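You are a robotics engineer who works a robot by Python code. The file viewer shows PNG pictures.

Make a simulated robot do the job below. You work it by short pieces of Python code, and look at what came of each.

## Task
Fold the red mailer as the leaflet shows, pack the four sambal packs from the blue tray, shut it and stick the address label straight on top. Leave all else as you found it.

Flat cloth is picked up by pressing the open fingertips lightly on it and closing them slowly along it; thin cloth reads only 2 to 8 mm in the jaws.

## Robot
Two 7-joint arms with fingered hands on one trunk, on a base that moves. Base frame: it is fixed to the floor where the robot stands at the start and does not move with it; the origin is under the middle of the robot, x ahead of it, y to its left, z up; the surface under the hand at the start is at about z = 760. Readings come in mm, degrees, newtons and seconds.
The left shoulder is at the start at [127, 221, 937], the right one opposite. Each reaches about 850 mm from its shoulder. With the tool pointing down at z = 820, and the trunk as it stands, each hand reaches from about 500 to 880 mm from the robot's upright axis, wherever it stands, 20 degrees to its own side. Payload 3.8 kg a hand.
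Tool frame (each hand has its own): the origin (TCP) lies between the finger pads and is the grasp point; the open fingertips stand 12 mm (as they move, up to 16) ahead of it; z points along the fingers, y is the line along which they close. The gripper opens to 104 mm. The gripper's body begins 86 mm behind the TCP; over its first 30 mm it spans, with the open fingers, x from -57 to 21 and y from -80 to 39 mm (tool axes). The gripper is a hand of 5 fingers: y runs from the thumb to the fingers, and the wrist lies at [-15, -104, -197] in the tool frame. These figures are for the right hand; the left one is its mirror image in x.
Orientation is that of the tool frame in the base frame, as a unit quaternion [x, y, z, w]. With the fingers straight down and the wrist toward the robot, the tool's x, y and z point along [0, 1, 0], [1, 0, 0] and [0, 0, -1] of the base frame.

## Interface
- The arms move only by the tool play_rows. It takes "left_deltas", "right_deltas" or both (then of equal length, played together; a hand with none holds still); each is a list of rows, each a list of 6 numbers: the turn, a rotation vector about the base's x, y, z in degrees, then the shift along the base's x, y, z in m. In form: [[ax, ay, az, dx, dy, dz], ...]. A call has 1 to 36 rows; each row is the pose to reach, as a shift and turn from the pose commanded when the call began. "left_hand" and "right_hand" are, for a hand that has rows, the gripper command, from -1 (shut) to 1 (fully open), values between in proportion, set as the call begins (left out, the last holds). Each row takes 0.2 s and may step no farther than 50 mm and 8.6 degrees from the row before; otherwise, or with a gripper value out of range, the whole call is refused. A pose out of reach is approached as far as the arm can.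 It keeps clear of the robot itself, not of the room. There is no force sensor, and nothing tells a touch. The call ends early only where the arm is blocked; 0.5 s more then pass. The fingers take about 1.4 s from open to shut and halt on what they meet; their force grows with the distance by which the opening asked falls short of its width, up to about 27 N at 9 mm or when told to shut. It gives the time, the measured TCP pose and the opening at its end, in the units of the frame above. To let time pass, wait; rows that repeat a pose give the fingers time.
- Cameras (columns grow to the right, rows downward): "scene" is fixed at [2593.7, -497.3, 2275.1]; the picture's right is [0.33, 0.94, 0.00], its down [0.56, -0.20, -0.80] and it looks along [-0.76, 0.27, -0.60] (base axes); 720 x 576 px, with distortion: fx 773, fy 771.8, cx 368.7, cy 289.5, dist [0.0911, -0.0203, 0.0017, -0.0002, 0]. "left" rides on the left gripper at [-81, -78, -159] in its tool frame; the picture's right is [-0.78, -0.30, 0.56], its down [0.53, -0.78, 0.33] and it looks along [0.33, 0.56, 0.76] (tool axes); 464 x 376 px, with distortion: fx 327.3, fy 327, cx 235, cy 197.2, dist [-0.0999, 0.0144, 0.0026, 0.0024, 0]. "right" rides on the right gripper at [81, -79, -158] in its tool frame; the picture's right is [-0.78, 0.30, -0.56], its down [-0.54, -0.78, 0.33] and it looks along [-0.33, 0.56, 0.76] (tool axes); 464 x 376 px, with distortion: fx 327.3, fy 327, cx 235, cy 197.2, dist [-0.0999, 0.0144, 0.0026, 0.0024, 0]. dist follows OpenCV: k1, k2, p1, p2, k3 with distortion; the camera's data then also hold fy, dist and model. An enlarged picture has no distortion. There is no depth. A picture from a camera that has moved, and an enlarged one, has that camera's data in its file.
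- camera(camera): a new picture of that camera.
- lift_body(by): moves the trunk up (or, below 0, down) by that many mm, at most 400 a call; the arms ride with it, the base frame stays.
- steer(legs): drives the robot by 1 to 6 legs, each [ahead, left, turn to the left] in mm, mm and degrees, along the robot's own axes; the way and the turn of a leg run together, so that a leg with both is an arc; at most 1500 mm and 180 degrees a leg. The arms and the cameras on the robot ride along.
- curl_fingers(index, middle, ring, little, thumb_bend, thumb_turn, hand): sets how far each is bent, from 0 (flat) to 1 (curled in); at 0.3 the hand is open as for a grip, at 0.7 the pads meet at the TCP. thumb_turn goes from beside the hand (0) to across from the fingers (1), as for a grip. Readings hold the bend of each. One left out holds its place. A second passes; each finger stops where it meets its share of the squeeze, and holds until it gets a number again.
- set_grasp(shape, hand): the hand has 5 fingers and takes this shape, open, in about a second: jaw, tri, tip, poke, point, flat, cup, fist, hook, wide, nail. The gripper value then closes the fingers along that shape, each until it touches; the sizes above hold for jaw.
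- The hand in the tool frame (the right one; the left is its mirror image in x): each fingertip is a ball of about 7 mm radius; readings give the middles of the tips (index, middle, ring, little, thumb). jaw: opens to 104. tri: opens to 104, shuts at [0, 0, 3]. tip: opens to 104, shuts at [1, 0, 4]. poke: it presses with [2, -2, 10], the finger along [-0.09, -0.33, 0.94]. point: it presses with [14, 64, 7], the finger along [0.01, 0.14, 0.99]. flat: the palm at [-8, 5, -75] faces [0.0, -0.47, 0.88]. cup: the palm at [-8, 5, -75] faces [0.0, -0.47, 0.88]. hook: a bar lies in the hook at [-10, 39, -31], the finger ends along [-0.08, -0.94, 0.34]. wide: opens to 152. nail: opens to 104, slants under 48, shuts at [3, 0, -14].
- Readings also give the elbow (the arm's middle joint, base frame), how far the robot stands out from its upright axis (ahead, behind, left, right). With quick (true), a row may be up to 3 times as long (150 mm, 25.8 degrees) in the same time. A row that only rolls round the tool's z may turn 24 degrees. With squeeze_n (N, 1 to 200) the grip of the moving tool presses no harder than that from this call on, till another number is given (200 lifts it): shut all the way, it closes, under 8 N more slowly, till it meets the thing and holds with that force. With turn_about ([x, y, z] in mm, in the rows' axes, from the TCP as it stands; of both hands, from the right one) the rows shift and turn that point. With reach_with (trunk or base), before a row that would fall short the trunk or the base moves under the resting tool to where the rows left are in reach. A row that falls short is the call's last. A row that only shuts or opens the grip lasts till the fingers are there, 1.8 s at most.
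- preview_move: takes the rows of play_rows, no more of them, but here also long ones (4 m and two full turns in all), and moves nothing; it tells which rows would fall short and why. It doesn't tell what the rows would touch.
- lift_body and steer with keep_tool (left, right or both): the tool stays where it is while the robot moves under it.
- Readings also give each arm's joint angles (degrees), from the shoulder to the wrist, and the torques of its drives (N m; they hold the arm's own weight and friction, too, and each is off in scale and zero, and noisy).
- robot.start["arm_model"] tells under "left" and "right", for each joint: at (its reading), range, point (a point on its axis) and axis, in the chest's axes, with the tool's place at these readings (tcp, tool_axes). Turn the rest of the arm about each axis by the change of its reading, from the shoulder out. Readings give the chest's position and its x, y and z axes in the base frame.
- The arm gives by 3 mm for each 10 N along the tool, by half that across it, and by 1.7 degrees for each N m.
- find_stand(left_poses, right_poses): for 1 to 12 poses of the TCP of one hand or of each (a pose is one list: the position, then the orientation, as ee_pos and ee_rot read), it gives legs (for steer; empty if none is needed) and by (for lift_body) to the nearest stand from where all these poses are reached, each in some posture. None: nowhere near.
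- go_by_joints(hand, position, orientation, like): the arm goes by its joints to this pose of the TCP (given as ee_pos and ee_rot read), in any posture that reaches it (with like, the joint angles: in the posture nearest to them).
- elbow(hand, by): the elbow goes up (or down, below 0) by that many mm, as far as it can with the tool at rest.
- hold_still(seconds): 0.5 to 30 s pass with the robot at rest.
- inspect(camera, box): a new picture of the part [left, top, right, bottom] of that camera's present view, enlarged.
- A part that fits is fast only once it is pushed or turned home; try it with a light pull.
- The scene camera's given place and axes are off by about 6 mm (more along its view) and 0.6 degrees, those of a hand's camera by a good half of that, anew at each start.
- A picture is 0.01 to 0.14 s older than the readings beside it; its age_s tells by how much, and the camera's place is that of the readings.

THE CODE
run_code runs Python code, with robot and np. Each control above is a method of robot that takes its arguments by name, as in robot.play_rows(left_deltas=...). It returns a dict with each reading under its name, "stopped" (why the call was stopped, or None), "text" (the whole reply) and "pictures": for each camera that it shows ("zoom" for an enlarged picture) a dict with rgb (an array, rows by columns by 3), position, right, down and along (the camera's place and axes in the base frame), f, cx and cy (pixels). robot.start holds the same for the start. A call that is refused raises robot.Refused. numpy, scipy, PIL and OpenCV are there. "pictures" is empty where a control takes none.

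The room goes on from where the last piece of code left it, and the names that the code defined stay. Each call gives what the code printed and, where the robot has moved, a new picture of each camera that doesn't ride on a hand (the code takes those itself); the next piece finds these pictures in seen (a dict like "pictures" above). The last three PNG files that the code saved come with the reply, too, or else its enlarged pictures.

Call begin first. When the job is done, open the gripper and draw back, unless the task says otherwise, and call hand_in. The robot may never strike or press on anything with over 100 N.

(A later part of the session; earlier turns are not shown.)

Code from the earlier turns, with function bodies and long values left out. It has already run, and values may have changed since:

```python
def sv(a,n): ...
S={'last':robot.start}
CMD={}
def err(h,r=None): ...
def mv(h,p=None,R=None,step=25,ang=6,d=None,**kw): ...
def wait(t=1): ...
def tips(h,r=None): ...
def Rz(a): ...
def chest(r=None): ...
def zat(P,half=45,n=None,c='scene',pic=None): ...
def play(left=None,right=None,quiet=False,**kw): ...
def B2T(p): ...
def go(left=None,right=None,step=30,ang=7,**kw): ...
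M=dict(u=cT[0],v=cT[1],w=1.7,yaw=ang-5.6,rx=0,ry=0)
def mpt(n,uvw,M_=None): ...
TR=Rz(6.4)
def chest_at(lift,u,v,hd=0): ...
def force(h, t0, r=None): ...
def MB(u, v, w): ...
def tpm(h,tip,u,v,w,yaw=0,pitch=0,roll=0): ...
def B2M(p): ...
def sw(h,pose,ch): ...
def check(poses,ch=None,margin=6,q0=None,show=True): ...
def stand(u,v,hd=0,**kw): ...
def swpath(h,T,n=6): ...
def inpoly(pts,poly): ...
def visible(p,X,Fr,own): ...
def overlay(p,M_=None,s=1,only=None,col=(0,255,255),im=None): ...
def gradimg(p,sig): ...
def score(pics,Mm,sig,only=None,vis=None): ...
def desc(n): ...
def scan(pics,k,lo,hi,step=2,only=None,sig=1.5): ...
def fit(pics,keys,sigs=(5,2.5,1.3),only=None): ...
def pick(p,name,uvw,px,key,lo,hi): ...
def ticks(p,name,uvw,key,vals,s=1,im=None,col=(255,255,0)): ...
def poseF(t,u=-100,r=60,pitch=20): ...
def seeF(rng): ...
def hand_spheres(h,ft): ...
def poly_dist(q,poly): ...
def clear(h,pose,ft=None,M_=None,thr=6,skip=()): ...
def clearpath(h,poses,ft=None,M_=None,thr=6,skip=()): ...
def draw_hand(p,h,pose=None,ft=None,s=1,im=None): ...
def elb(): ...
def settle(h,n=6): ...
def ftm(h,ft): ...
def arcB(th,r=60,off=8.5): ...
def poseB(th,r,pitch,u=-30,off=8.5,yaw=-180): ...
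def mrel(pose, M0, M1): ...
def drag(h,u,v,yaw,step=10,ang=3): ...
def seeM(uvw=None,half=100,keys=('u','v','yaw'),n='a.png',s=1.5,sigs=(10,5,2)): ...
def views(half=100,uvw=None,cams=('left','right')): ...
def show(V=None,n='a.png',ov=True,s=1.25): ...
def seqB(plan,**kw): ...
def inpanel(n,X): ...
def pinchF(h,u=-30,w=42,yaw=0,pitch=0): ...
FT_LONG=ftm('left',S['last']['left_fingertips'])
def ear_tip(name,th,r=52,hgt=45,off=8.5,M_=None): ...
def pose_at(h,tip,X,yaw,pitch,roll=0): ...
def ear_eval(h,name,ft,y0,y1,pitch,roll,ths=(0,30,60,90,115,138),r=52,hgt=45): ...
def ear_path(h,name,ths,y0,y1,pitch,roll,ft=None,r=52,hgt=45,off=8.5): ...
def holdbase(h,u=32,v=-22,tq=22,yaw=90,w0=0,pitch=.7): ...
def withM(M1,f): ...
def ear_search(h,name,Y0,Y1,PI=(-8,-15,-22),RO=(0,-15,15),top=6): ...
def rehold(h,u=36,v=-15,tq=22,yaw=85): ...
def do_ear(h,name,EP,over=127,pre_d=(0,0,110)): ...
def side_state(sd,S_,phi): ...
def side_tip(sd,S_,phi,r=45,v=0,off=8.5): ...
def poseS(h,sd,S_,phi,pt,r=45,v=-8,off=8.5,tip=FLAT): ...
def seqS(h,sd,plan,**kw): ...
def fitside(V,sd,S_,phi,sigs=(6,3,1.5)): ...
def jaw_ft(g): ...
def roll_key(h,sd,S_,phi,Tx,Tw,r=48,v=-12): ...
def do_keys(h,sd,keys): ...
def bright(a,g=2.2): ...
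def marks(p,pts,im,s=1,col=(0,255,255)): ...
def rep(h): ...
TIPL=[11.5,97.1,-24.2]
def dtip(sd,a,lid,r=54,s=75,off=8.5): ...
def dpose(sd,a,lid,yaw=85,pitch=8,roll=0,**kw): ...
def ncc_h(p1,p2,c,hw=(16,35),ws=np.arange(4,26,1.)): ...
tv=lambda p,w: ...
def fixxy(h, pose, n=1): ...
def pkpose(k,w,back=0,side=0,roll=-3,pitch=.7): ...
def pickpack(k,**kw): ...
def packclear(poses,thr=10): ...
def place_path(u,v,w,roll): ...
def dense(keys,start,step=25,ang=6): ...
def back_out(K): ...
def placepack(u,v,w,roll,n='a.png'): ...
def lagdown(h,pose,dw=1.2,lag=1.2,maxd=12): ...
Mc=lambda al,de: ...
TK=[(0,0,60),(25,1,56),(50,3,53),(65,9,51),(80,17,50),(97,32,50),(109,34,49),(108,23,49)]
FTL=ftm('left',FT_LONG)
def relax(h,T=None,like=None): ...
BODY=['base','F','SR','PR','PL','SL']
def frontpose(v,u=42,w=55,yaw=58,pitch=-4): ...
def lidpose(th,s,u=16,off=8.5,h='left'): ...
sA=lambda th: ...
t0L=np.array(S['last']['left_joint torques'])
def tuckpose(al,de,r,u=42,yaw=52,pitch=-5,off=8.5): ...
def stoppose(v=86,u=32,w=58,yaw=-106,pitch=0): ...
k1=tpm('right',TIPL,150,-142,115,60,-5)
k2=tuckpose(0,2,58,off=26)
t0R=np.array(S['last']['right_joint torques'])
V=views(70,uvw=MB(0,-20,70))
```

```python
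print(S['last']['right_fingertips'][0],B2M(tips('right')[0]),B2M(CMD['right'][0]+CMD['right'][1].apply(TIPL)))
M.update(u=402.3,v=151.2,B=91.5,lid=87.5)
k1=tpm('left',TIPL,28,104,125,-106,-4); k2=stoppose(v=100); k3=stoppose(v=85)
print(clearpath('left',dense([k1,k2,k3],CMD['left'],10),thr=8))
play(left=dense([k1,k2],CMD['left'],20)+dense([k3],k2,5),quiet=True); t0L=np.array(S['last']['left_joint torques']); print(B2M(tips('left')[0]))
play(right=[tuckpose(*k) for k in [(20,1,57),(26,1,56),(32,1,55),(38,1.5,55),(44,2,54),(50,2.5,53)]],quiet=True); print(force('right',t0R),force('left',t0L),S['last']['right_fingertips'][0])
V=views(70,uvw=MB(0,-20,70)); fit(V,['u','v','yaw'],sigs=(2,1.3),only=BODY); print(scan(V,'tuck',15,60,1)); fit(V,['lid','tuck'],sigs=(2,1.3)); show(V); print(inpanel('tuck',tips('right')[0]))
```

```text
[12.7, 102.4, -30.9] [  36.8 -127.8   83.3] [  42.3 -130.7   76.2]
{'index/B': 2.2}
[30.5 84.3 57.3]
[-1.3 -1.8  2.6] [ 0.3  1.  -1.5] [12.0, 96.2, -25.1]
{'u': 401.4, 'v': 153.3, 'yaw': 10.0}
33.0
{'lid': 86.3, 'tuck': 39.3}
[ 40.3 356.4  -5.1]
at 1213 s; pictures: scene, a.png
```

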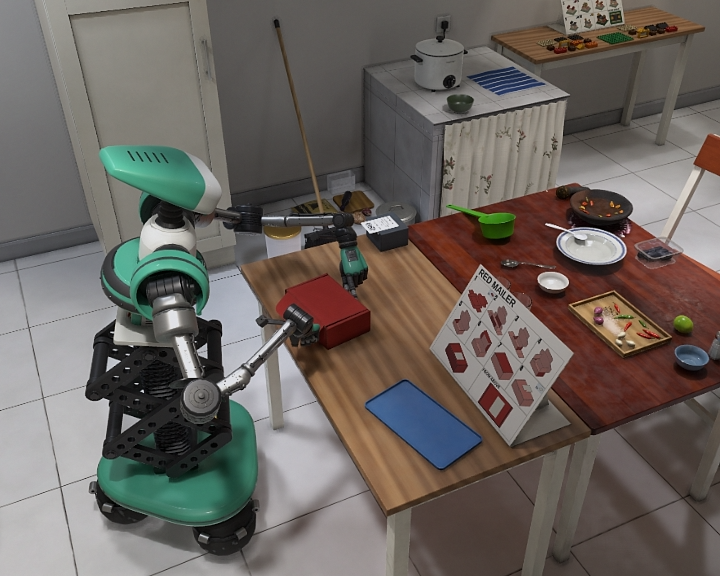

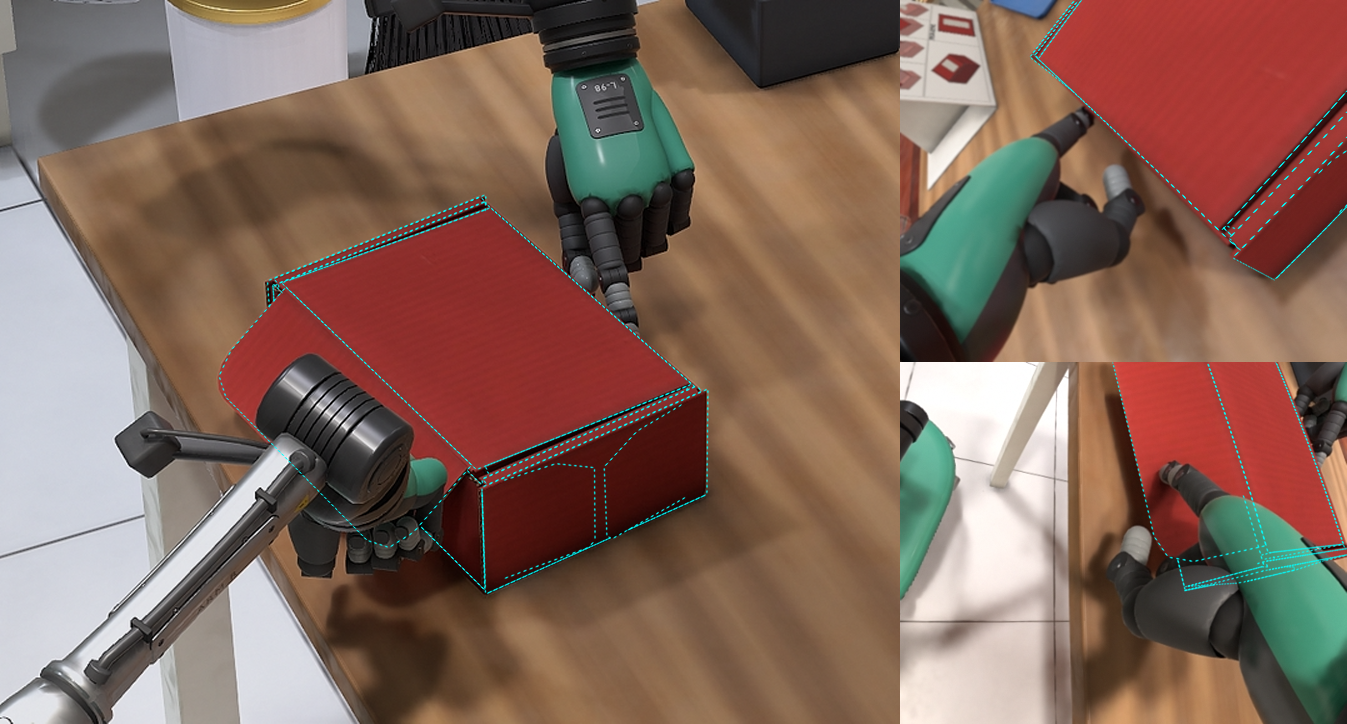

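```python
play(right=[tuckpose(*k,off=5.5) for k in [(48,3,53),(54,5,53),(60,7,52),(66,10,52),(72,13,51),(77,16,51),(82,19,51)]],quiet=True); print(force('right',t0R),force('left',t0L),S['last']['right_fingertips'][0])
V=views(70,uvw=MB(0,-20,70)); M.update(lid=70,tuck=80); fit(V,['u','v','yaw'],sigs=(2,1.3),only=BODY); print(scan(V,'lid',55,88,1,only=['lid','DL','DR']),scan(V,'tuck',55,95,1)); fit(V,['B','lid','tuck'],sigs=(2,1.3)); show(V); print(inpanel('tuck',tips('right')[0]))
```

```text
[-0.2  0.4 -2.1] [ 0.3  0.8 -1.6] [15.5, 93.3, -22.2]
{'u': 405.3, 'v': 150.9, 'yaw': 7.7}
86.0 86.0
{'B': 90.5, 'lid': 87.7, 'tuck': 85.7}
[ 42.9 304.2 -22.3]
at 1215 s; pictures: scene, a.png
```

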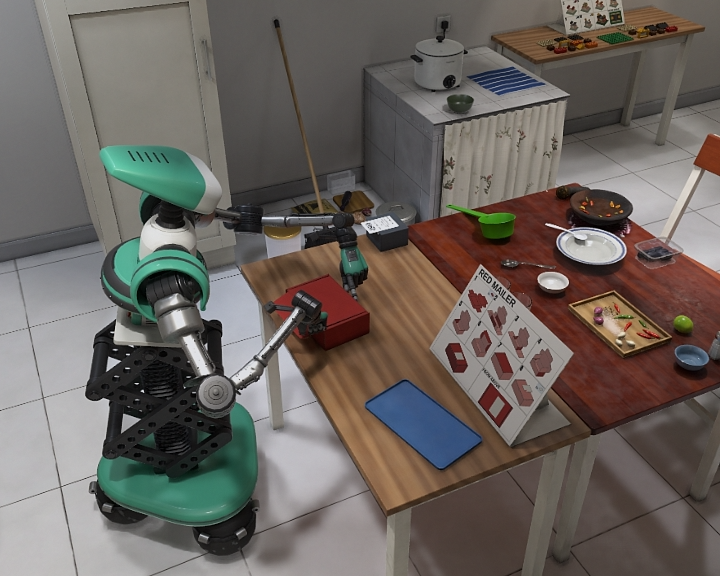

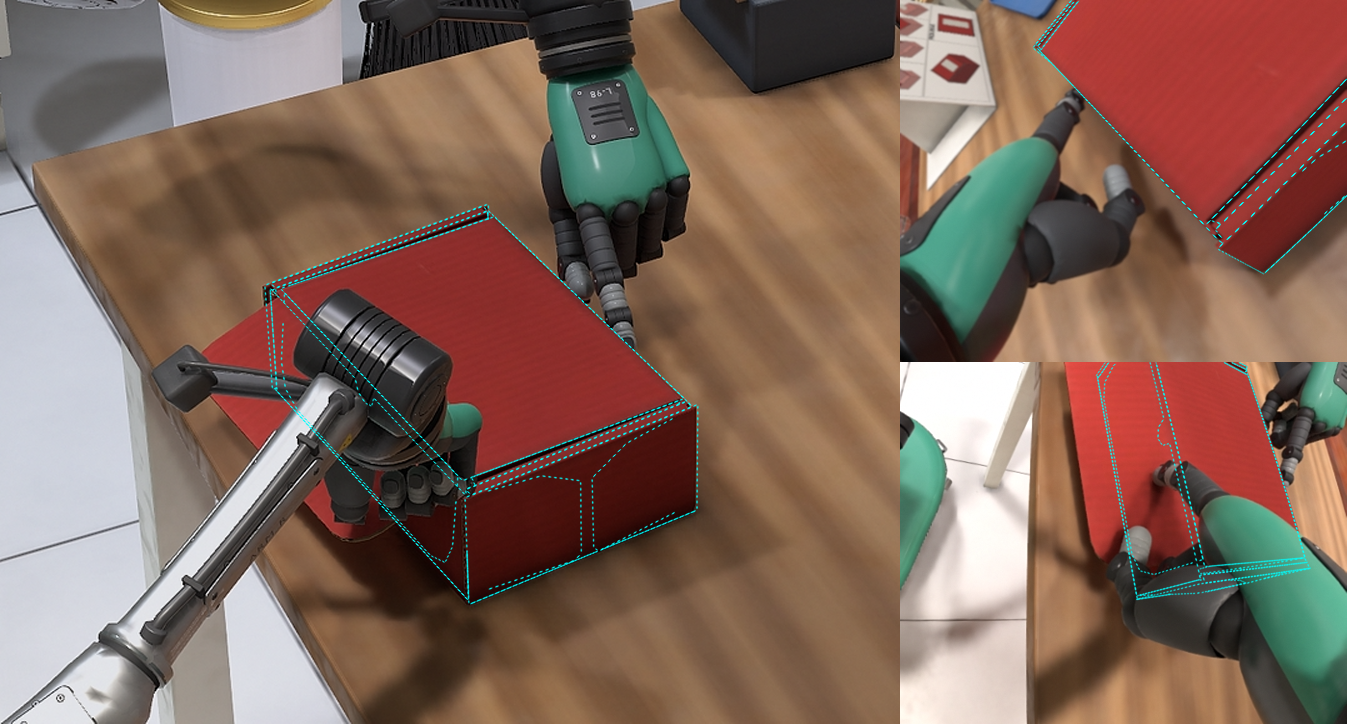

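```python
print(S['last']['left_fingertips'][0],S['last']['left_bend'],S['last']['right_fingertips'][0],S['last']['right_bend'])
M.update(lid=88,tuck=20); print(scan(V,'tuck',5,45,1)); fit(V,['u','v','yaw','B','lid','tuck'],sigs=(2,1.3)); print(inpanel('tuck',tips('right')[0]),B2M(tips('left')[0]),err('left'),err('right'))
zl=zat(tips('left')[0],60,c='left',pic=V[1]); zr=zat(tips('right')[0],60,c='right',pic=V[2])
sv(np.hstack([zl['rgb'],zr['rgb']]),'b.png'); show(V)
```

```text
[-13.4, 104.3, -35.8] [0.0, 1.0, 1.0, 0.99, 0.99, 0.87] [15.5, 93.3, -22.2] [0.03, 1.0, 1.0, 1.0, 0.98, 0.87]
30.0
{'u': 405.4, 'v': 150.8, 'yaw': 7.6, 'B': 90.6, 'lid': 87.9, 'tuck': 30.1}
[ 42.8 321.3 -12.2] [31.7 83.4 68. ] (array([-0.6,  0.2, -1.8]), array([ 0.3, -0.2, -0.1])) (array([-0.2,  0.1,  1.8]), array([-0.1, -0. ,  0.1]))
at 1215 s; pictures: b.png, a.png
```

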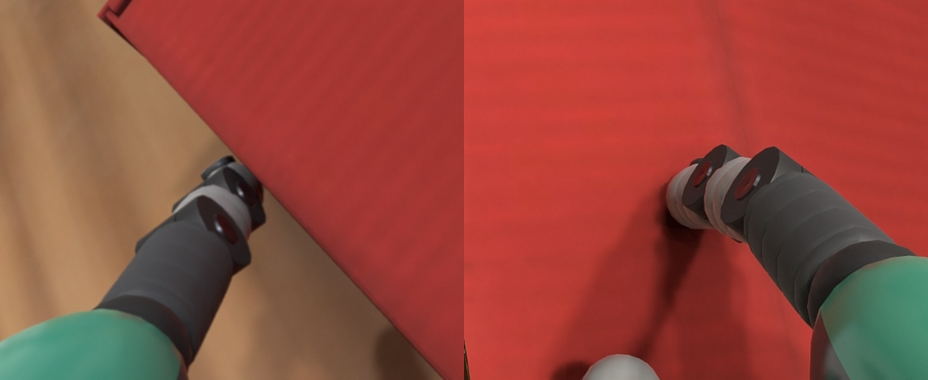

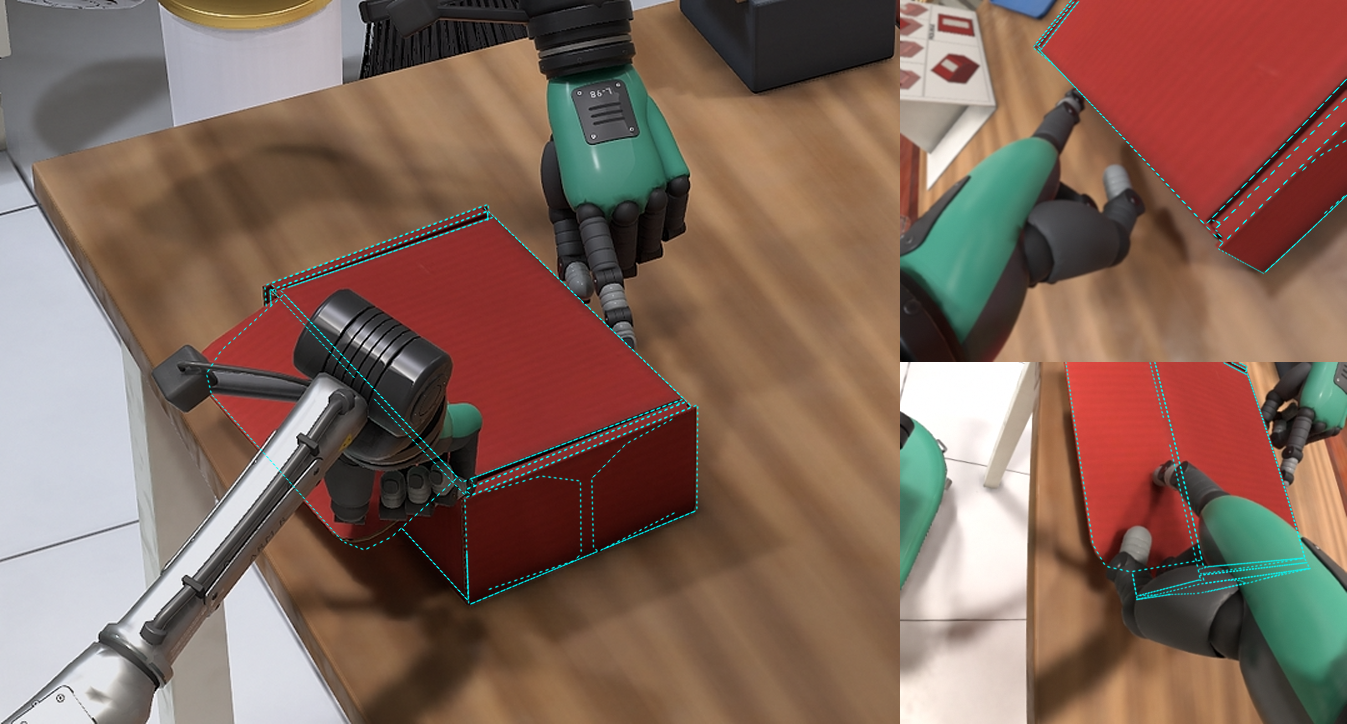

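```python
M['tuck']=23
play(right=[tuckpose(*k,off=o) for k,o in [((20,2,24),9),((16,2,32),9),((14,2,42),8),((14,2,50),7),((15,2,56),6)]],quiet=True)
go(left=stoppose(v=96,w=60),step=6,quiet=True); wait(.5); print(S['last']['left_fingertips'][0],S['last']['right_fingertips'][0])
V=views(70,uvw=MB(0,-20,70)); M['tuck']=14; fit(V,['u','v','yaw'],sigs=(2,1.3),only=BODY); fit(V,['B','lid','tuck'],sigs=(3,2,1.3)); print(inpanel('tuck',tips('right')[0]))
go(left=stoppose(v=83,u=36,w=60),step=5,quiet=True)
def tstate(n='a.png',g=None):
    V=views(70,uvw=MB(0,-20,70)); 
    if g: M.update(Mc(*g))
    fit(V,['u','v','yaw'],sigs=(2,1.3),only=BODY)
    best=max(((score(V,{**M,'lid':l,'tuck':t},1.8,['lid','tuck','DL','DR']),l,t) for l in M['lid']+np.arange(-6,12.1,2) if l+M['B']<181 for t in M['tuck']+np.arange(-24,9,3)))
    M.update(lid=best[1],tuck=best[2]); fit(V,['B','lid','tuck'],sigs=(1.5,))
    print('delta',round(180-M['B']-M['lid'],1),'tip on tuck',inpanel('tuck',tips('right')[0])-[0,303,0],'tool tip',S['last']['right_fingertips'][0],'left',B2M(tips('left')[0]),'F',force('right',t0R)); show(V,n=n); return V
play(right=[tuckpose(*k,off=5) for k in [(22,2,56),(29,2,56),(36,2,55),(43,2,55),(50,2.5,54),(56,3,54),(62,3.5,53)]],quiet=True)
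V=tstate(g=(60,3))
```

```text
[-10.6, 96.1, -25.2] [11.1, 99.7, -28.9]
{'u': 405.2, 'v': 151.8, 'yaw': 7.3}
{'B': 91.4, 'lid': 83.7, 'tuck': 24.9}
[ 38.6 357.2 -10.3]
{'u': 402.6, 'v': 154.8, 'yaw': 7.1}
{'B': 90.5, 'lid': 87.7, 'tuck': 46.8}
delta 1.8 tip on tuck [39.1 53.7 -6. ] tool tip [15.4, 96.3, -24.5] left [36.6 82.6 61. ] F [-0.4 -4.6  3.6]
at 1221 s; pictures: scene, a.png
```

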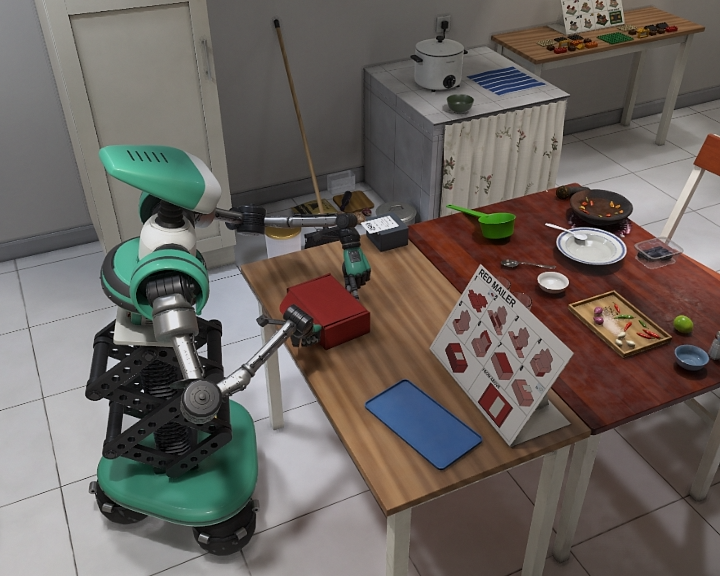

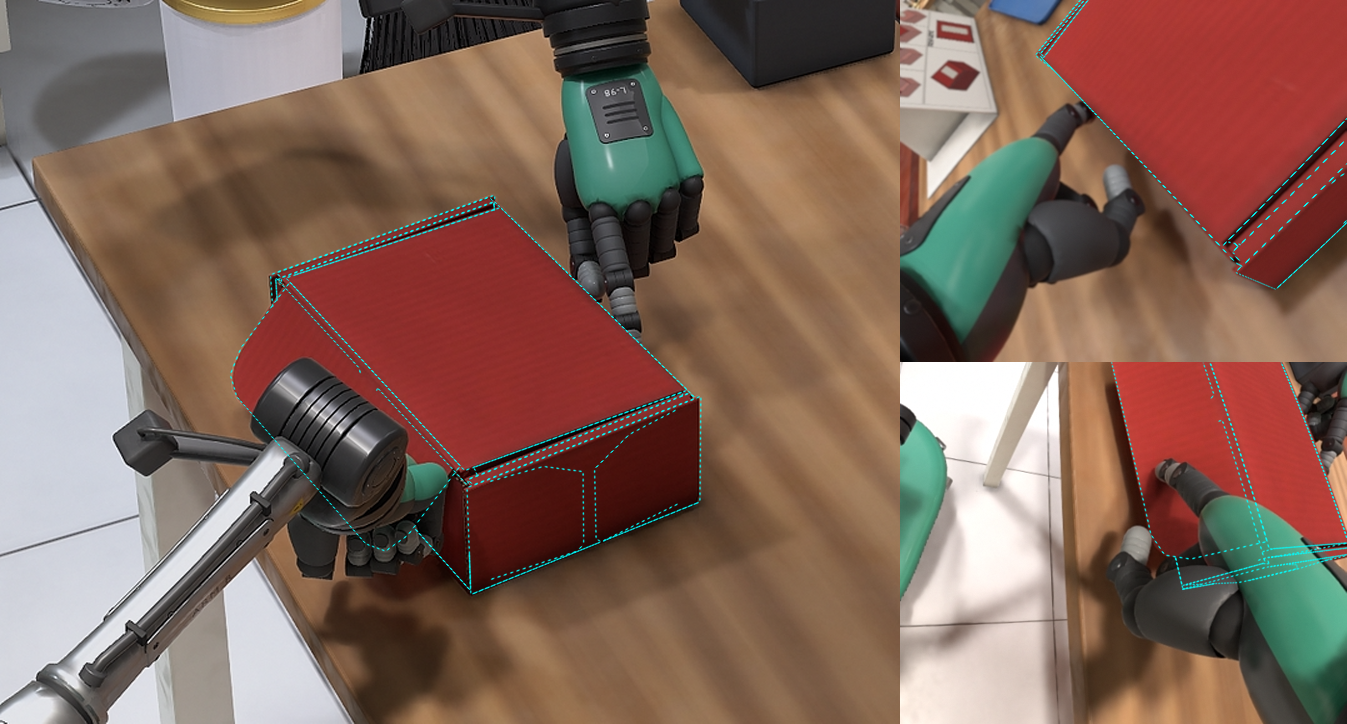

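```python
def tstep(seq,n='a.png',r0=None):
    q=inpanel('tuck',tips('right')[0]); r0=r0 or q[1]-303
    X0=mpt('tuck',[q[0],303+r0,-8.5]); p,R=CMD['right']
    L=[(p+mpt('tuck',[q[0],303+(r if r else r0),-8.5],Mc(al,de))-X0,R) for al,de,r in seq]
    print('move',(TR*Rz(M['yaw'])).inv().apply(L[-1][0]-p))
    play(right=dense(L,CMD['right'],4),quiet=True)
    return tstate(n,g=seq[-1][:2])
V=tstep([(55,2.5,53),(63,3.2,53)],n='b.png')
V=tstep([(M['tuck']+7,180-M['B']-M['lid']+1.2,None),(M['tuck']+14,180-M['B']-M['lid']+3,None)])
```

```text
move [ 0.  10.1 -5.8]
{'u': 401.1, 'v': 159.8, 'yaw': 5.2}
{'B': 91.4, 'lid': 88.9, 'tuck': 61.4}
delta -0.3 tip on tuck [ 42.2  44.3 -18.9] tool tip [19.9, 97.4, -26.3] left [35.3 80.3 63. ] F [ 2.2 -6.3  6.4]
move [-0.   7.4  3. ]
{'u': 400.3, 'v': 158.3, 'yaw': 4.5}
{'B': 90.0, 'lid': 88.0, 'tuck': 51.5}
delta 2.0 tip on tuck [40.2 52.5 -4.6] tool tip [27.9, 96.0, -26.6] left [33.4 82.8 60.2] F [ 0.8 -5.5  1. ]
at 1224 s; pictures: scene, b.png, a.png
```

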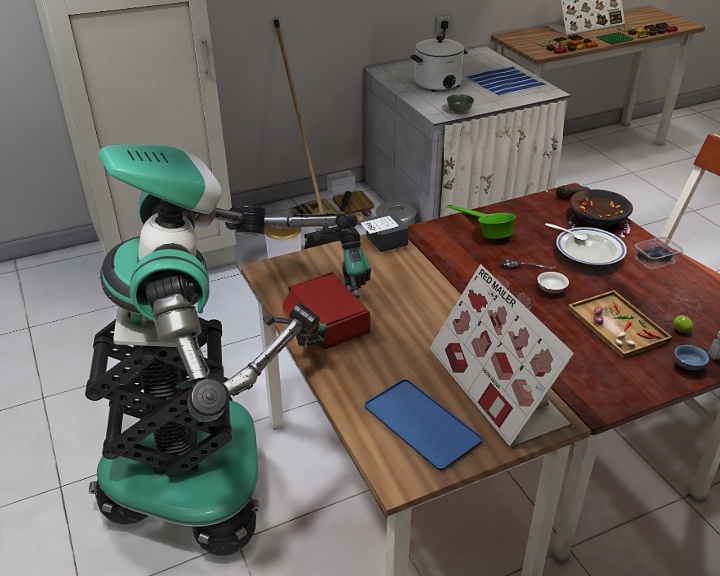

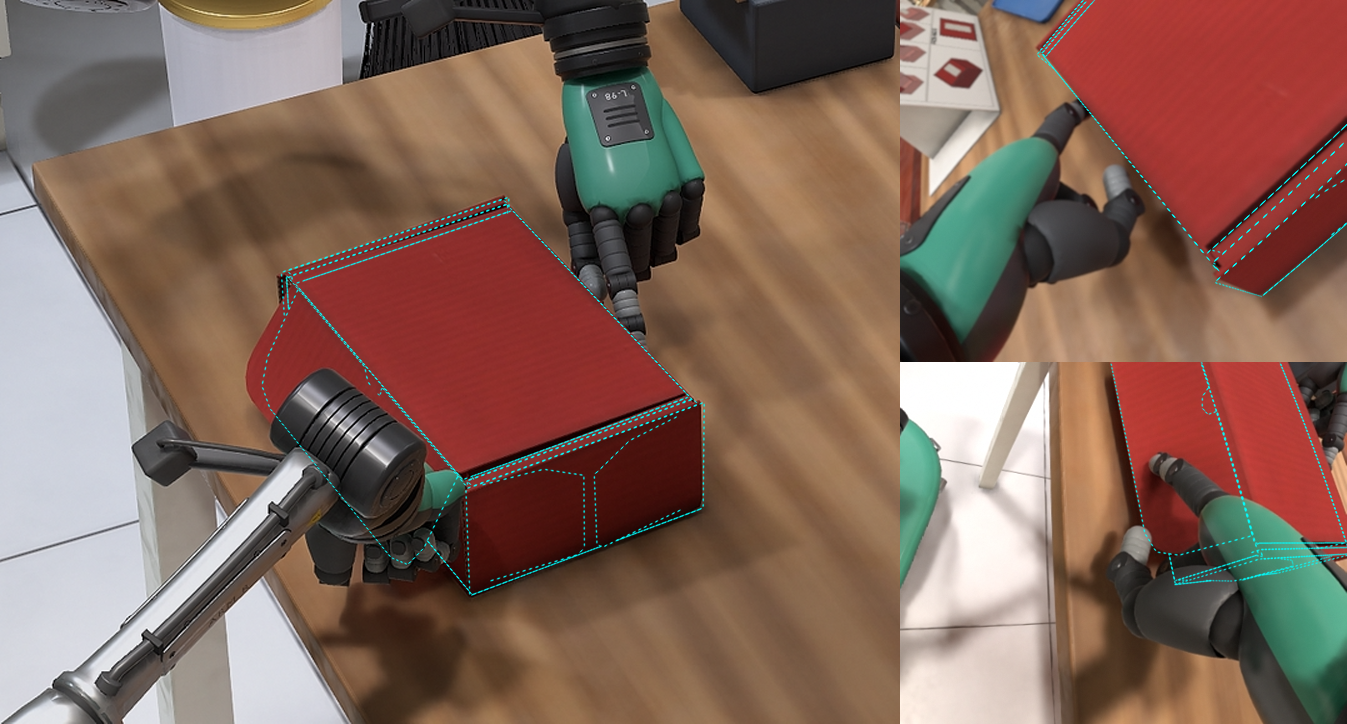

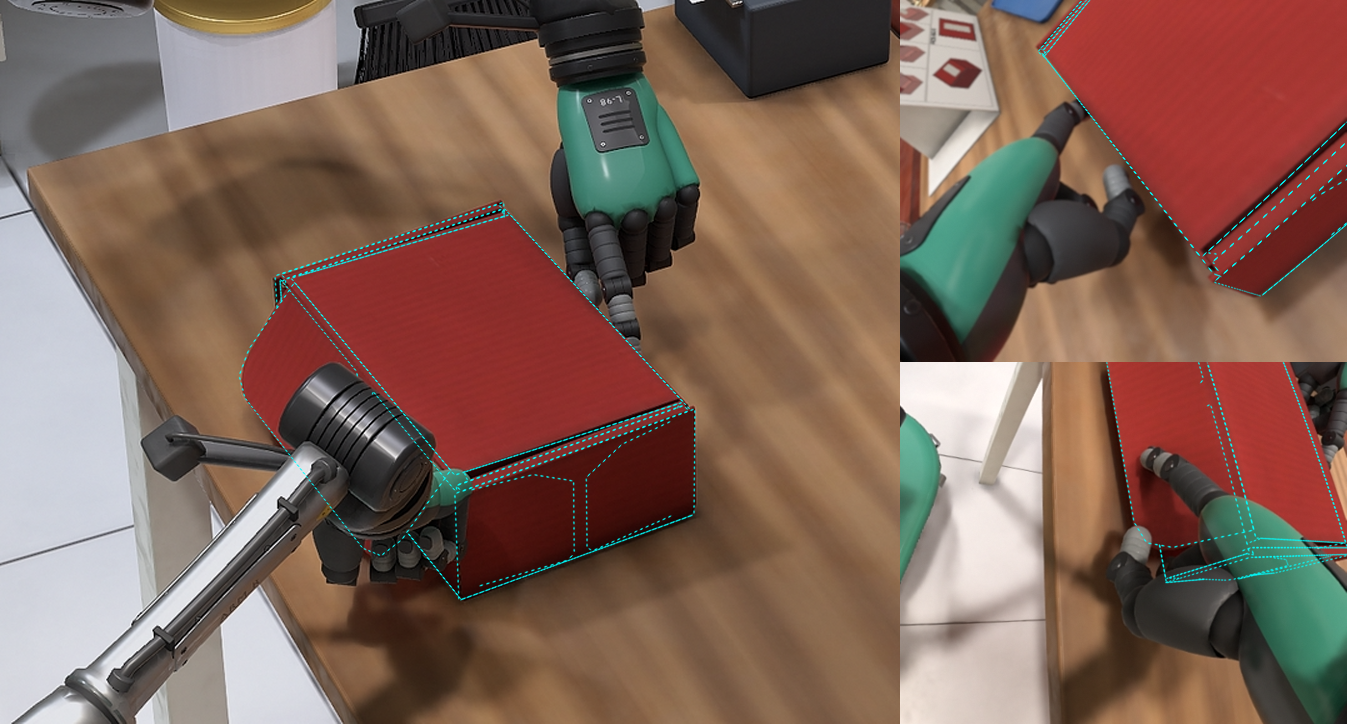

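```python
print(S['last']['left_fingertips'][0],S['last']['right_fingertips'][0])
play(right=[CMD['right']]*3,squeeze_n=200,quiet=True); print(S['last']['right_fingertips'][0],force('right',t0R),force('left',t0L))
print([k for k in S['last'] if 'right' in k])
def tuckpose2(al,de,r,u=36,yaw=20,pitch=0,off=6): return tuckpose(al,de,r,u,yaw,pitch,off)
for stv in [(276,-324,-15),(260,-385,-15),(230,-370,-22)]:
    ch=chest_at(120,*stv); print(stv)
    check({'left':[CMD['left']]},ch,q0=S['last']['left_joint angles'])
    check({'right':[tuckpose2(20,2,56),tuckpose2(52,2,54),tuckpose2(108,33,50)]},ch,q0=S['last']['right_joint angles'])
    wr=tuckpose2(52,2,54); wr=wr[0]+wr[1].apply([-15,-104,-197]); print('   wrist in robot frame',Rz(-stv[2]).apply(B2T(wr)-[stv[0],stv[1],0]).round(0))
```

```text
[-12.3, 94.8, -25.4] [27.9, 96.0, -26.6]
[25.7, 91.4, -21.4] [-4.8 -5.7  3.4] [-1.5  8.  -2.2]
['right_ee_pos', 'right_ee_rot', 'right_gripper_width', 'right_shape', 'right_bend', 'right_fingertips', 'right_joint angles', 'right_joint torques', 'right_elbow', "right joints allow a turn about the tool's z of"]
(276, -324, -15)
   left [ 65.  27. -43.  75.  80. -81. -53.] e 0.3 sw 529 elb [ 27.  47. 176.]
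   right [ 26.  67. -28. 138.  67. -67.  13.] e 57.7 sw 200 elb [ 775. -330.  204.]
   right [ 31.  69. -40. 138.  59. -59.  18.] e 41.6 sw 224 elb [ 780. -328.  216.]
   right [ 51.  64. -43. 138.  64. -72.  23.] e 24.6 sw 245 elb [ 779. -278.  220.]
   wrist in robot frame [215. 266. 220.]
(260, -385, -15)
   left [ 76.  16. -45.  48.  80. -81. -66.] e 0.0 sw 591 elb [ 72.  10. 214.]
   right [ 22.  56. -21. 138.  55. -73.  12.] e 15.1 sw 259 elb [ 733. -385.  157.]
   right [ 19.  55. -24. 138.  47. -69.  13.] e 0.0 sw 282 elb [ 727. -393.  149.]
   right [ 37.  47. -26. 132.  53. -83.  13.] e 0.0 sw 307 elb [ 716. -323.  142.]
   wrist in robot frame [215. 330. 220.]
(230, -370, -22)
   left [ 69.  27. -42.  63.  80. -80. -57.] e 0.1 sw 559 elb [ 35.  37. 192.]
   right [ 21.  50. -20. 138.  53. -76.   5.] e 0.1 sw 280 elb [ 684. -420.  135.]
   right [ 22.  48. -24. 133.  50. -73.   3.] e 0.0 sw 302 elb [ 676. -413.  124.]
   right [ 39.  40. -27. 128.  54. -85.   5.] e 0.0 sw 327 elb [ 672. -338.  126.]
   wrist in robot frame [206. 351. 220.]
at 1225 s; pictures: scene
```

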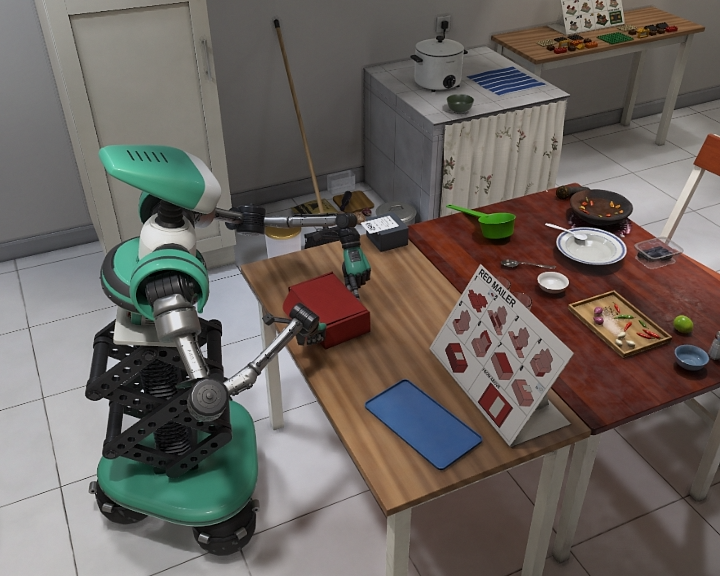

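```python
play(right=dense([tuckpose(*k,off=o) for k,o in [((56,2,54),6),((46,2,54),7),((36,2,55),8),((26,2,55),8.5),((18,3,55),8.5)]],CMD['right'],6),quiet=True)
mv('left',d=(TR*Rz(M['yaw'])).apply([0,14,0]),step=7,quiet=True)
play(right=[tuckpose(17,de,55) for de in range(6,56,4)],quiet=True); wait(.6)
V=views(70,uvw=MB(0,-20,100)); fit(V,['u','v','yaw'],sigs=(3,2,1.3),only=BODY); M.update(B=90,lid=50,tuck=15); print(scan(V,'lid',30,80,1,only=['DL','DR']),scan(V,'tuck',0,40,1)); fit(V,['B','lid','tuck'],sigs=(2,1.3)); show(V); print(inpanel('tuck',tips('right')[0]),S['last']['right_fingertips'][0])
```

```text
{'u': 405.0, 'v': 154.5, 'yaw': 2.9}
74.0 35.0
{'B': 90.4, 'lid': 73.9, 'tuck': 35.5}
[  37.7  241.7 -106. ] [11.8, 97.5, -24.8]
at 1233 s; pictures: scene, a.png
```

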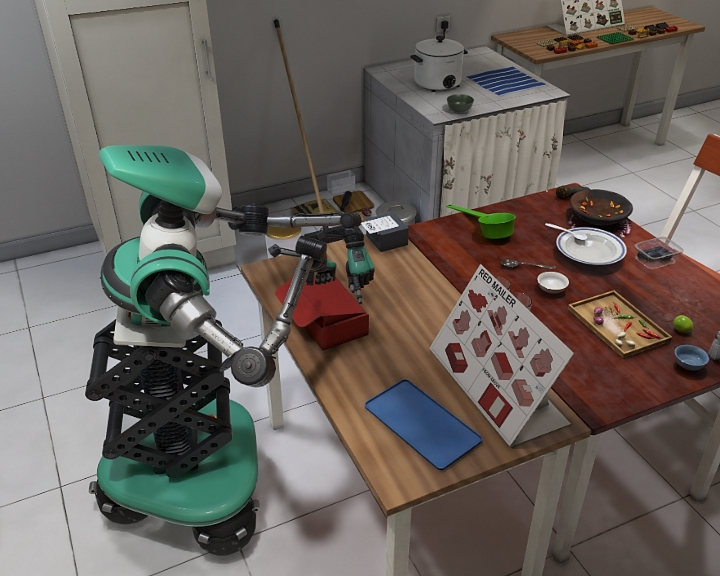

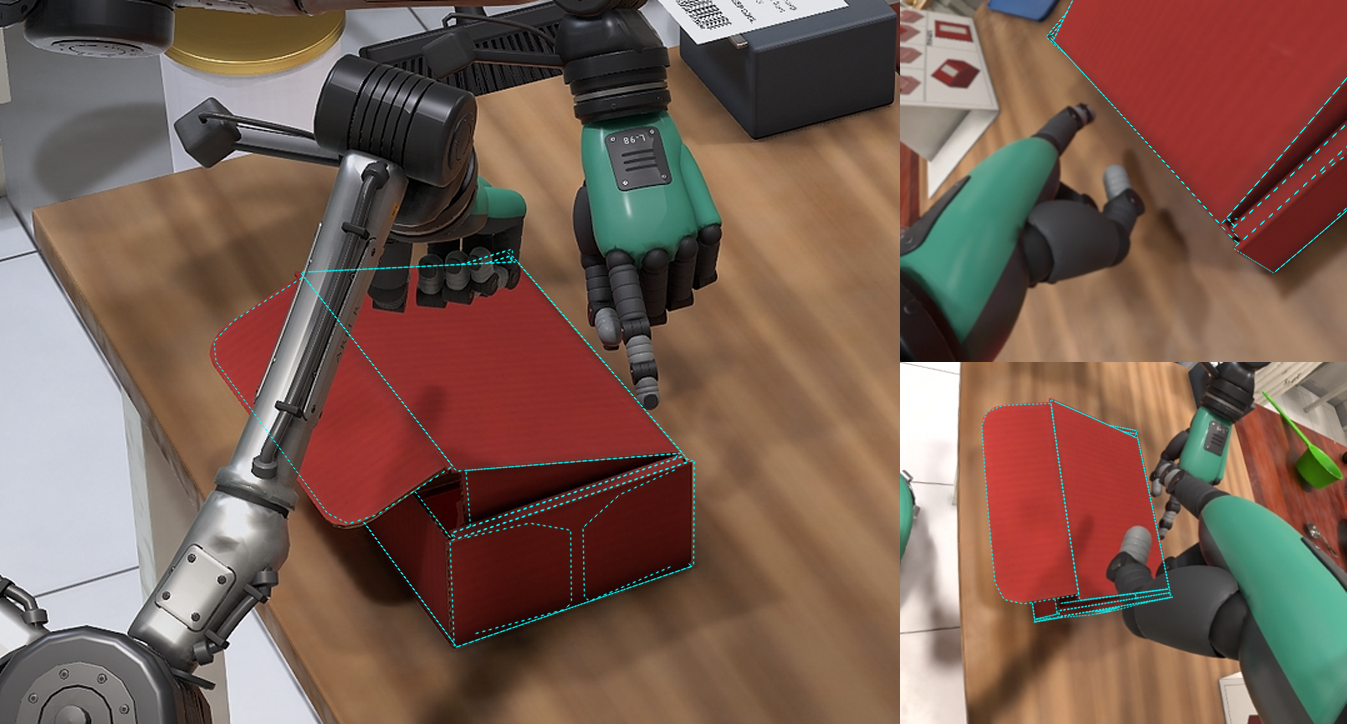

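```python
def tuckpose(al,de,r,u=20,yaw=16,pitch=16,off=8.5):
    return pose_at('right',TIPL,mpt('tuck',[u,303+r,-off],{**M,'lid':180-M['B']-de,'tuck':al}),yaw,pitch)
TK=[(35,16,58),(45,5,57),(55,3,56),(68,6,54),(85,14,52),(97,26,51),(103,33,50),(109,33,50),(108,23,49)]
for al,de,r in TK: print(al,de,B2M(mpt('tuck',[20,303+r,-8.5],Mc(al,de))).round(0),clear('right',tuckpose(al,de,r),FT_LONG,Mc(al,de),thr=12))
def stoppose(v=86,u=18,w=58,yaw=-106,pitch=0): return tpm('left',TIPL,u,v,w,yaw,pitch)
for stv in [(230,-385,-22),(200,-390,-26),(180,-400,-28)]:
    ch=chest_at(120,*stv); print(stv)
    check({'left':[stoppose()]},ch,q0=S['last']['left_joint angles'])
    check({'right':[tuckpose(*TK[i]) for i in (0,2,7)]},ch,q0=[22,48,-24,133,50,-73,3])
    wr=tuckpose(*TK[0]); wr=wr[0]+wr[1].apply([-15,-104,-197]); print('   wrist in robot frame',Rz(-stv[2]).apply(B2T(wr)-[stv[0],stv[1],0]).round(0))
```

```text
35 16 [  20. -125.  109.] {'index/tuck': 0.5}
45 5 [  20. -122.   62.] {'index/tuck': 0.5}
55 3 [  20. -114.   48.] {'index/tuck': 0.5}
68 6 [  20. -105.   51.] {'index/tuck': 0.5}
85 14 [ 20. -94.  69.] {'index/F': 9.3, 'index/tuck': 0.5}
97 26 [ 20. -83.  99.] {'index/F': 11.9, 'index/tuck': 0.5}
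103 33 [ 20. -74. 116.] {'index/tuck': 0.5}
109 33 [ 20. -69. 114.] {'index/tuck': 0.5}
108 23 [ 20. -74.  89.] {'index/F': 1.4, 'index/tuck': 0.5}
(230, -385, -22)
   left [ 74.  23. -42.  50.  81. -83. -68.] e 0.0 sw 588 elb [ 58.  31. 211.]
   right [ 15.  52. -21. 138.  48. -55.   8.] e 22.5 sw 251 elb [ 683. -456.  138.]
   right [  7.  49. -24. 136.  33. -48.  10.] e 0.1 sw 290 elb [ 661. -480.  122.]
   right [ 24.  43. -27. 134.  39. -62.  11.] e 0.2 sw 298 elb [ 663. -413.  110.]
   wrist in robot frame [209. 296. 220.]
(200, -390, -26)
   left [ 74.  25. -41.  50.  81. -82. -66.] e 0.0 sw 587 elb [ 47.  38. 211.]
   right [ 14.  47. -19. 138.  47. -58.   3.] e 0.2 sw 280 elb [ 631. -487.  119.]
   right [ 11.  45. -24. 130.  42. -50.  -2.] e 0.2 sw 316 elb [ 614. -493.  106.]
   right [ 27.  38. -26. 128.  45. -63.   2.] e 0.1 sw 326 elb [ 619. -425.   99.]
   wrist in robot frame [212. 328. 220.]
(180, -400, -28)
   left [ 76.  23. -41.  45.  80. -81. -68.] e 0.1 sw 596 elb [ 51.  35. 219.]
   right [ 19.  45. -20. 133.  50. -59.  -1.] e 0.2 sw 304 elb [ 608. -492.  115.]
   right [ 16.  42. -25. 126.  46. -51.  -7.] e 0.1 sw 338 elb [ 592. -497.  101.]
   right [ 31.  36. -27. 123.  48. -63.  -3.] e 0.1 sw 350 elb [ 597. -431.  100.]
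   wrist in robot frame [214. 353. 220.]
at 1233 s; pictures: none, as the robot has not moved
```

```python
mv('left',d=(TR*Rz(M['yaw'])).apply([-12,6,0]),quiet=True)
stand(197,-380,-26,keep_tool='both'); elb()
for h in ('left','right'): print(h,B2M(tips(h)[0]),np.round(S['last'][h+'_joint angles']))
k0=tuckpose(35,16,57,off=40); k1=tuckpose(35,16,57,off=14)
print(clearpath('right',dense([k0,k1],CMD['right'],10),thr=10),swpath('right',k0))
go(right=k0,left=stoppose(v=92),step=20); go(right=k1,step=10,quiet=True); elb()
V=views(70,uvw=MB(0,-20,80)); fit(V,['u','v','yaw'],sigs=(2,1.3),only=BODY); fit(V,['B','lid','tuck'],sigs=(2,1.3)); show(V); print(inpanel('tuck',tips('right')[0]),B2M(tips('left')[0]))
```

```text
base None [640.1, -558.6, 70.4] [717.0, 380.0, 407.0, 421.0]
stand [ 199.9 -383.6] -26.0
elbows [ 37.1  44.7 207.2] [ 646.5 -241.1  247.5]
left [ 18.1 101.1  60.8] [ 70.  26. -39.  55.  79. -80. -61.]
right [ 38.5 -44.3 242. ] [  79.   28.  -37.   86.   83. -102.  -35.]
{'index/tuck': 8.0} [496, 452, 408, 365, 325, 287, 255]
left [690.8 116.  794.3] err [-0.8  0.7  0.5] [ 0.   0.  -0.2] q [ 71.  25. -40.  52.  80. -82. -66.]
right [ 872.3 -203.   848.7] err [-0.6  0.5 -0.8] [ 0.1  0.2 -0.4] q [ 13.  56. -16. 143.  50. -56.  10.]
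elbows [ 44.   46.2 208. ] [ 649.3 -490.8  152.5]
{'u': 405.0, 'v': 152.9, 'yaw': 2.8}
{'B': 90.2, 'lid': 73.5, 'tuck': 37.6}
[ 19.6 358.9 -15. ] [16.3 93.7 59.7]
at 1241 s; pictures: scene, a.png
```

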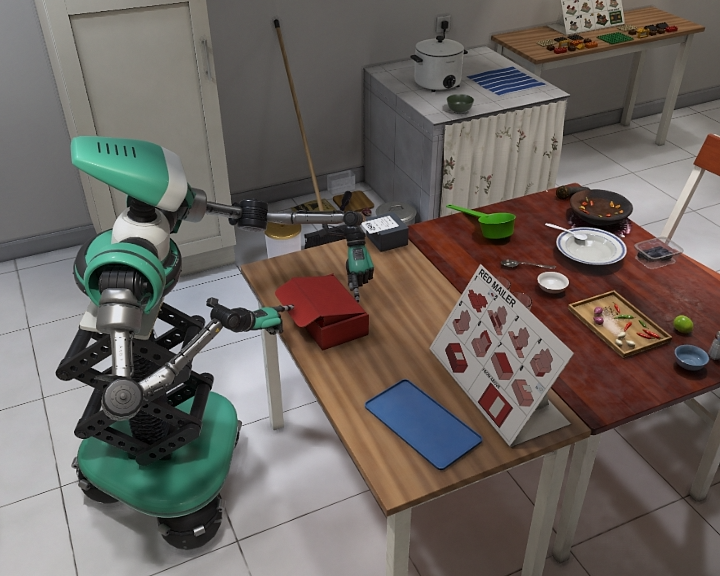

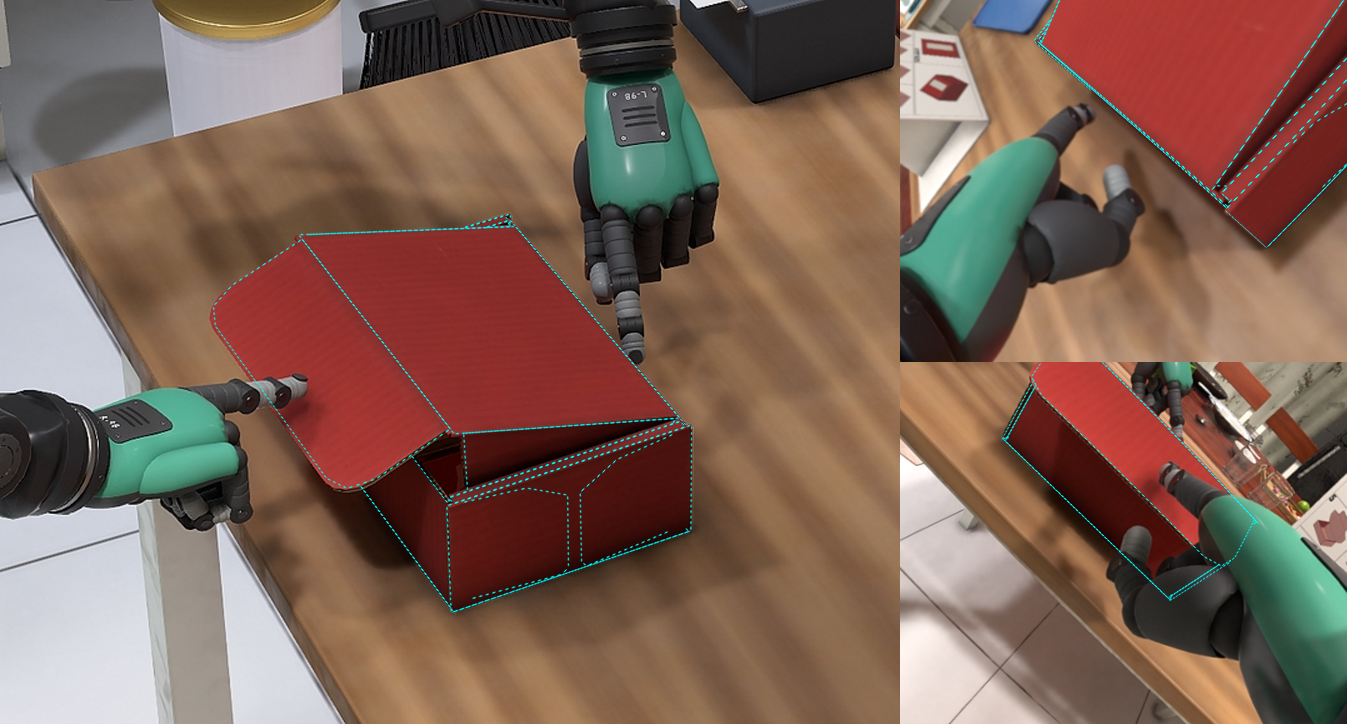

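```python
go(left=stoppose(v=82,u=21),step=5,quiet=True)
t0R=np.array(S['last']['right_joint torques']); t0L=np.array(S['last']['left_joint torques'])
play(right=dense([tuckpose(*k,off=o) for k,o in [((37.6,16.3,57),8.5),((42,10,57),7),((48,5,57),6),((55,3.5,56),5),((62,4.5,55),4),((68,6,54),3.5)]],CMD['right'],5),quiet=True)
V=tstate(g=(66,5)); print(S['last']['left_fingertips'][0],force('left',t0L))
```

```text
{'u': 406.5, 'v': 158.0, 'yaw': 3.4}
{'B': 89.7, 'lid': 88.1, 'tuck': 52.0}
delta 2.2 tip on tuck [19.2 50.1 -6.2] tool tip [7.1, 95.0, -24.6] left [18.6 83.4 57.5] F [-2.  -4.8  2.1]
[-10.5, 95.9, -24.6] [ 0.2  7.  -1.2]
at 1247 s; pictures: scene, a.png
```

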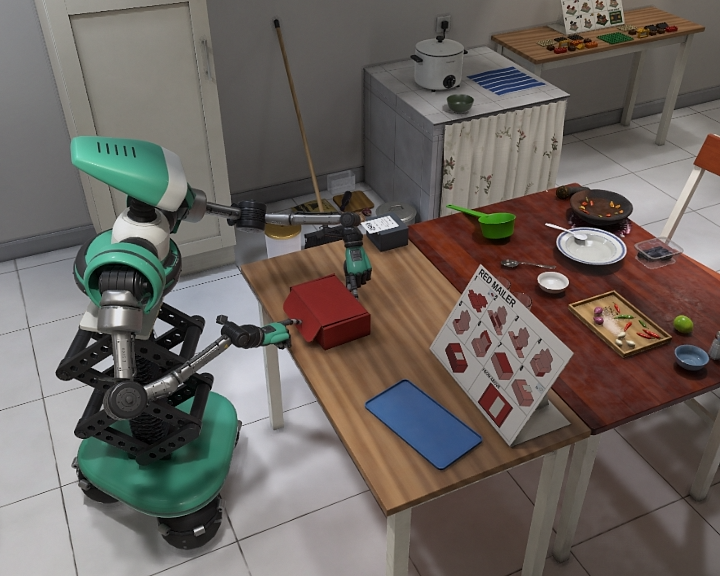

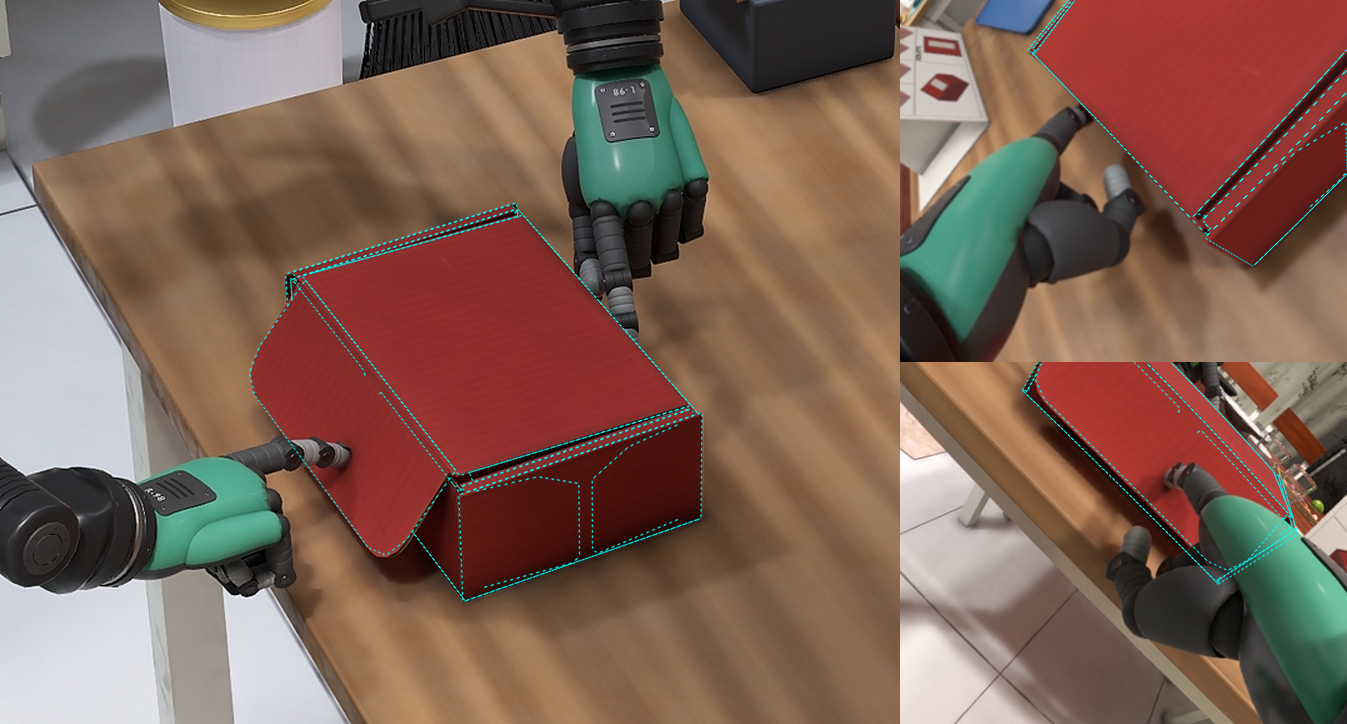

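```python
RM=lambda: TR*Rz(M['yaw'])
mv('right',d=RM().apply([0,12,0.5]),step=3,quiet=True)
V=tstate(g=(64,5)); print(S['last']['left_fingertips'][0],force('left',t0L),err('right'))
```

```text
{'u': 405.1, 'v': 165.5, 'yaw': 1.1}
{'B': 90.0, 'lid': 87.4, 'tuck': 56.2}
delta 2.6 tip on tuck [20.8 42.5 -6.1] tool tip [9.0, 98.9, -28.2] left [18.3 82.  60.3] F [-1.6 -6.6  1.2]
[-7.2, 96.6, -26.2] [-0.9  9.8 -2.6] (array([-2.1, -2.2,  0.2]), array([1.1, 0.2, 0.8]))
at 1249 s; pictures: scene, a.png
```

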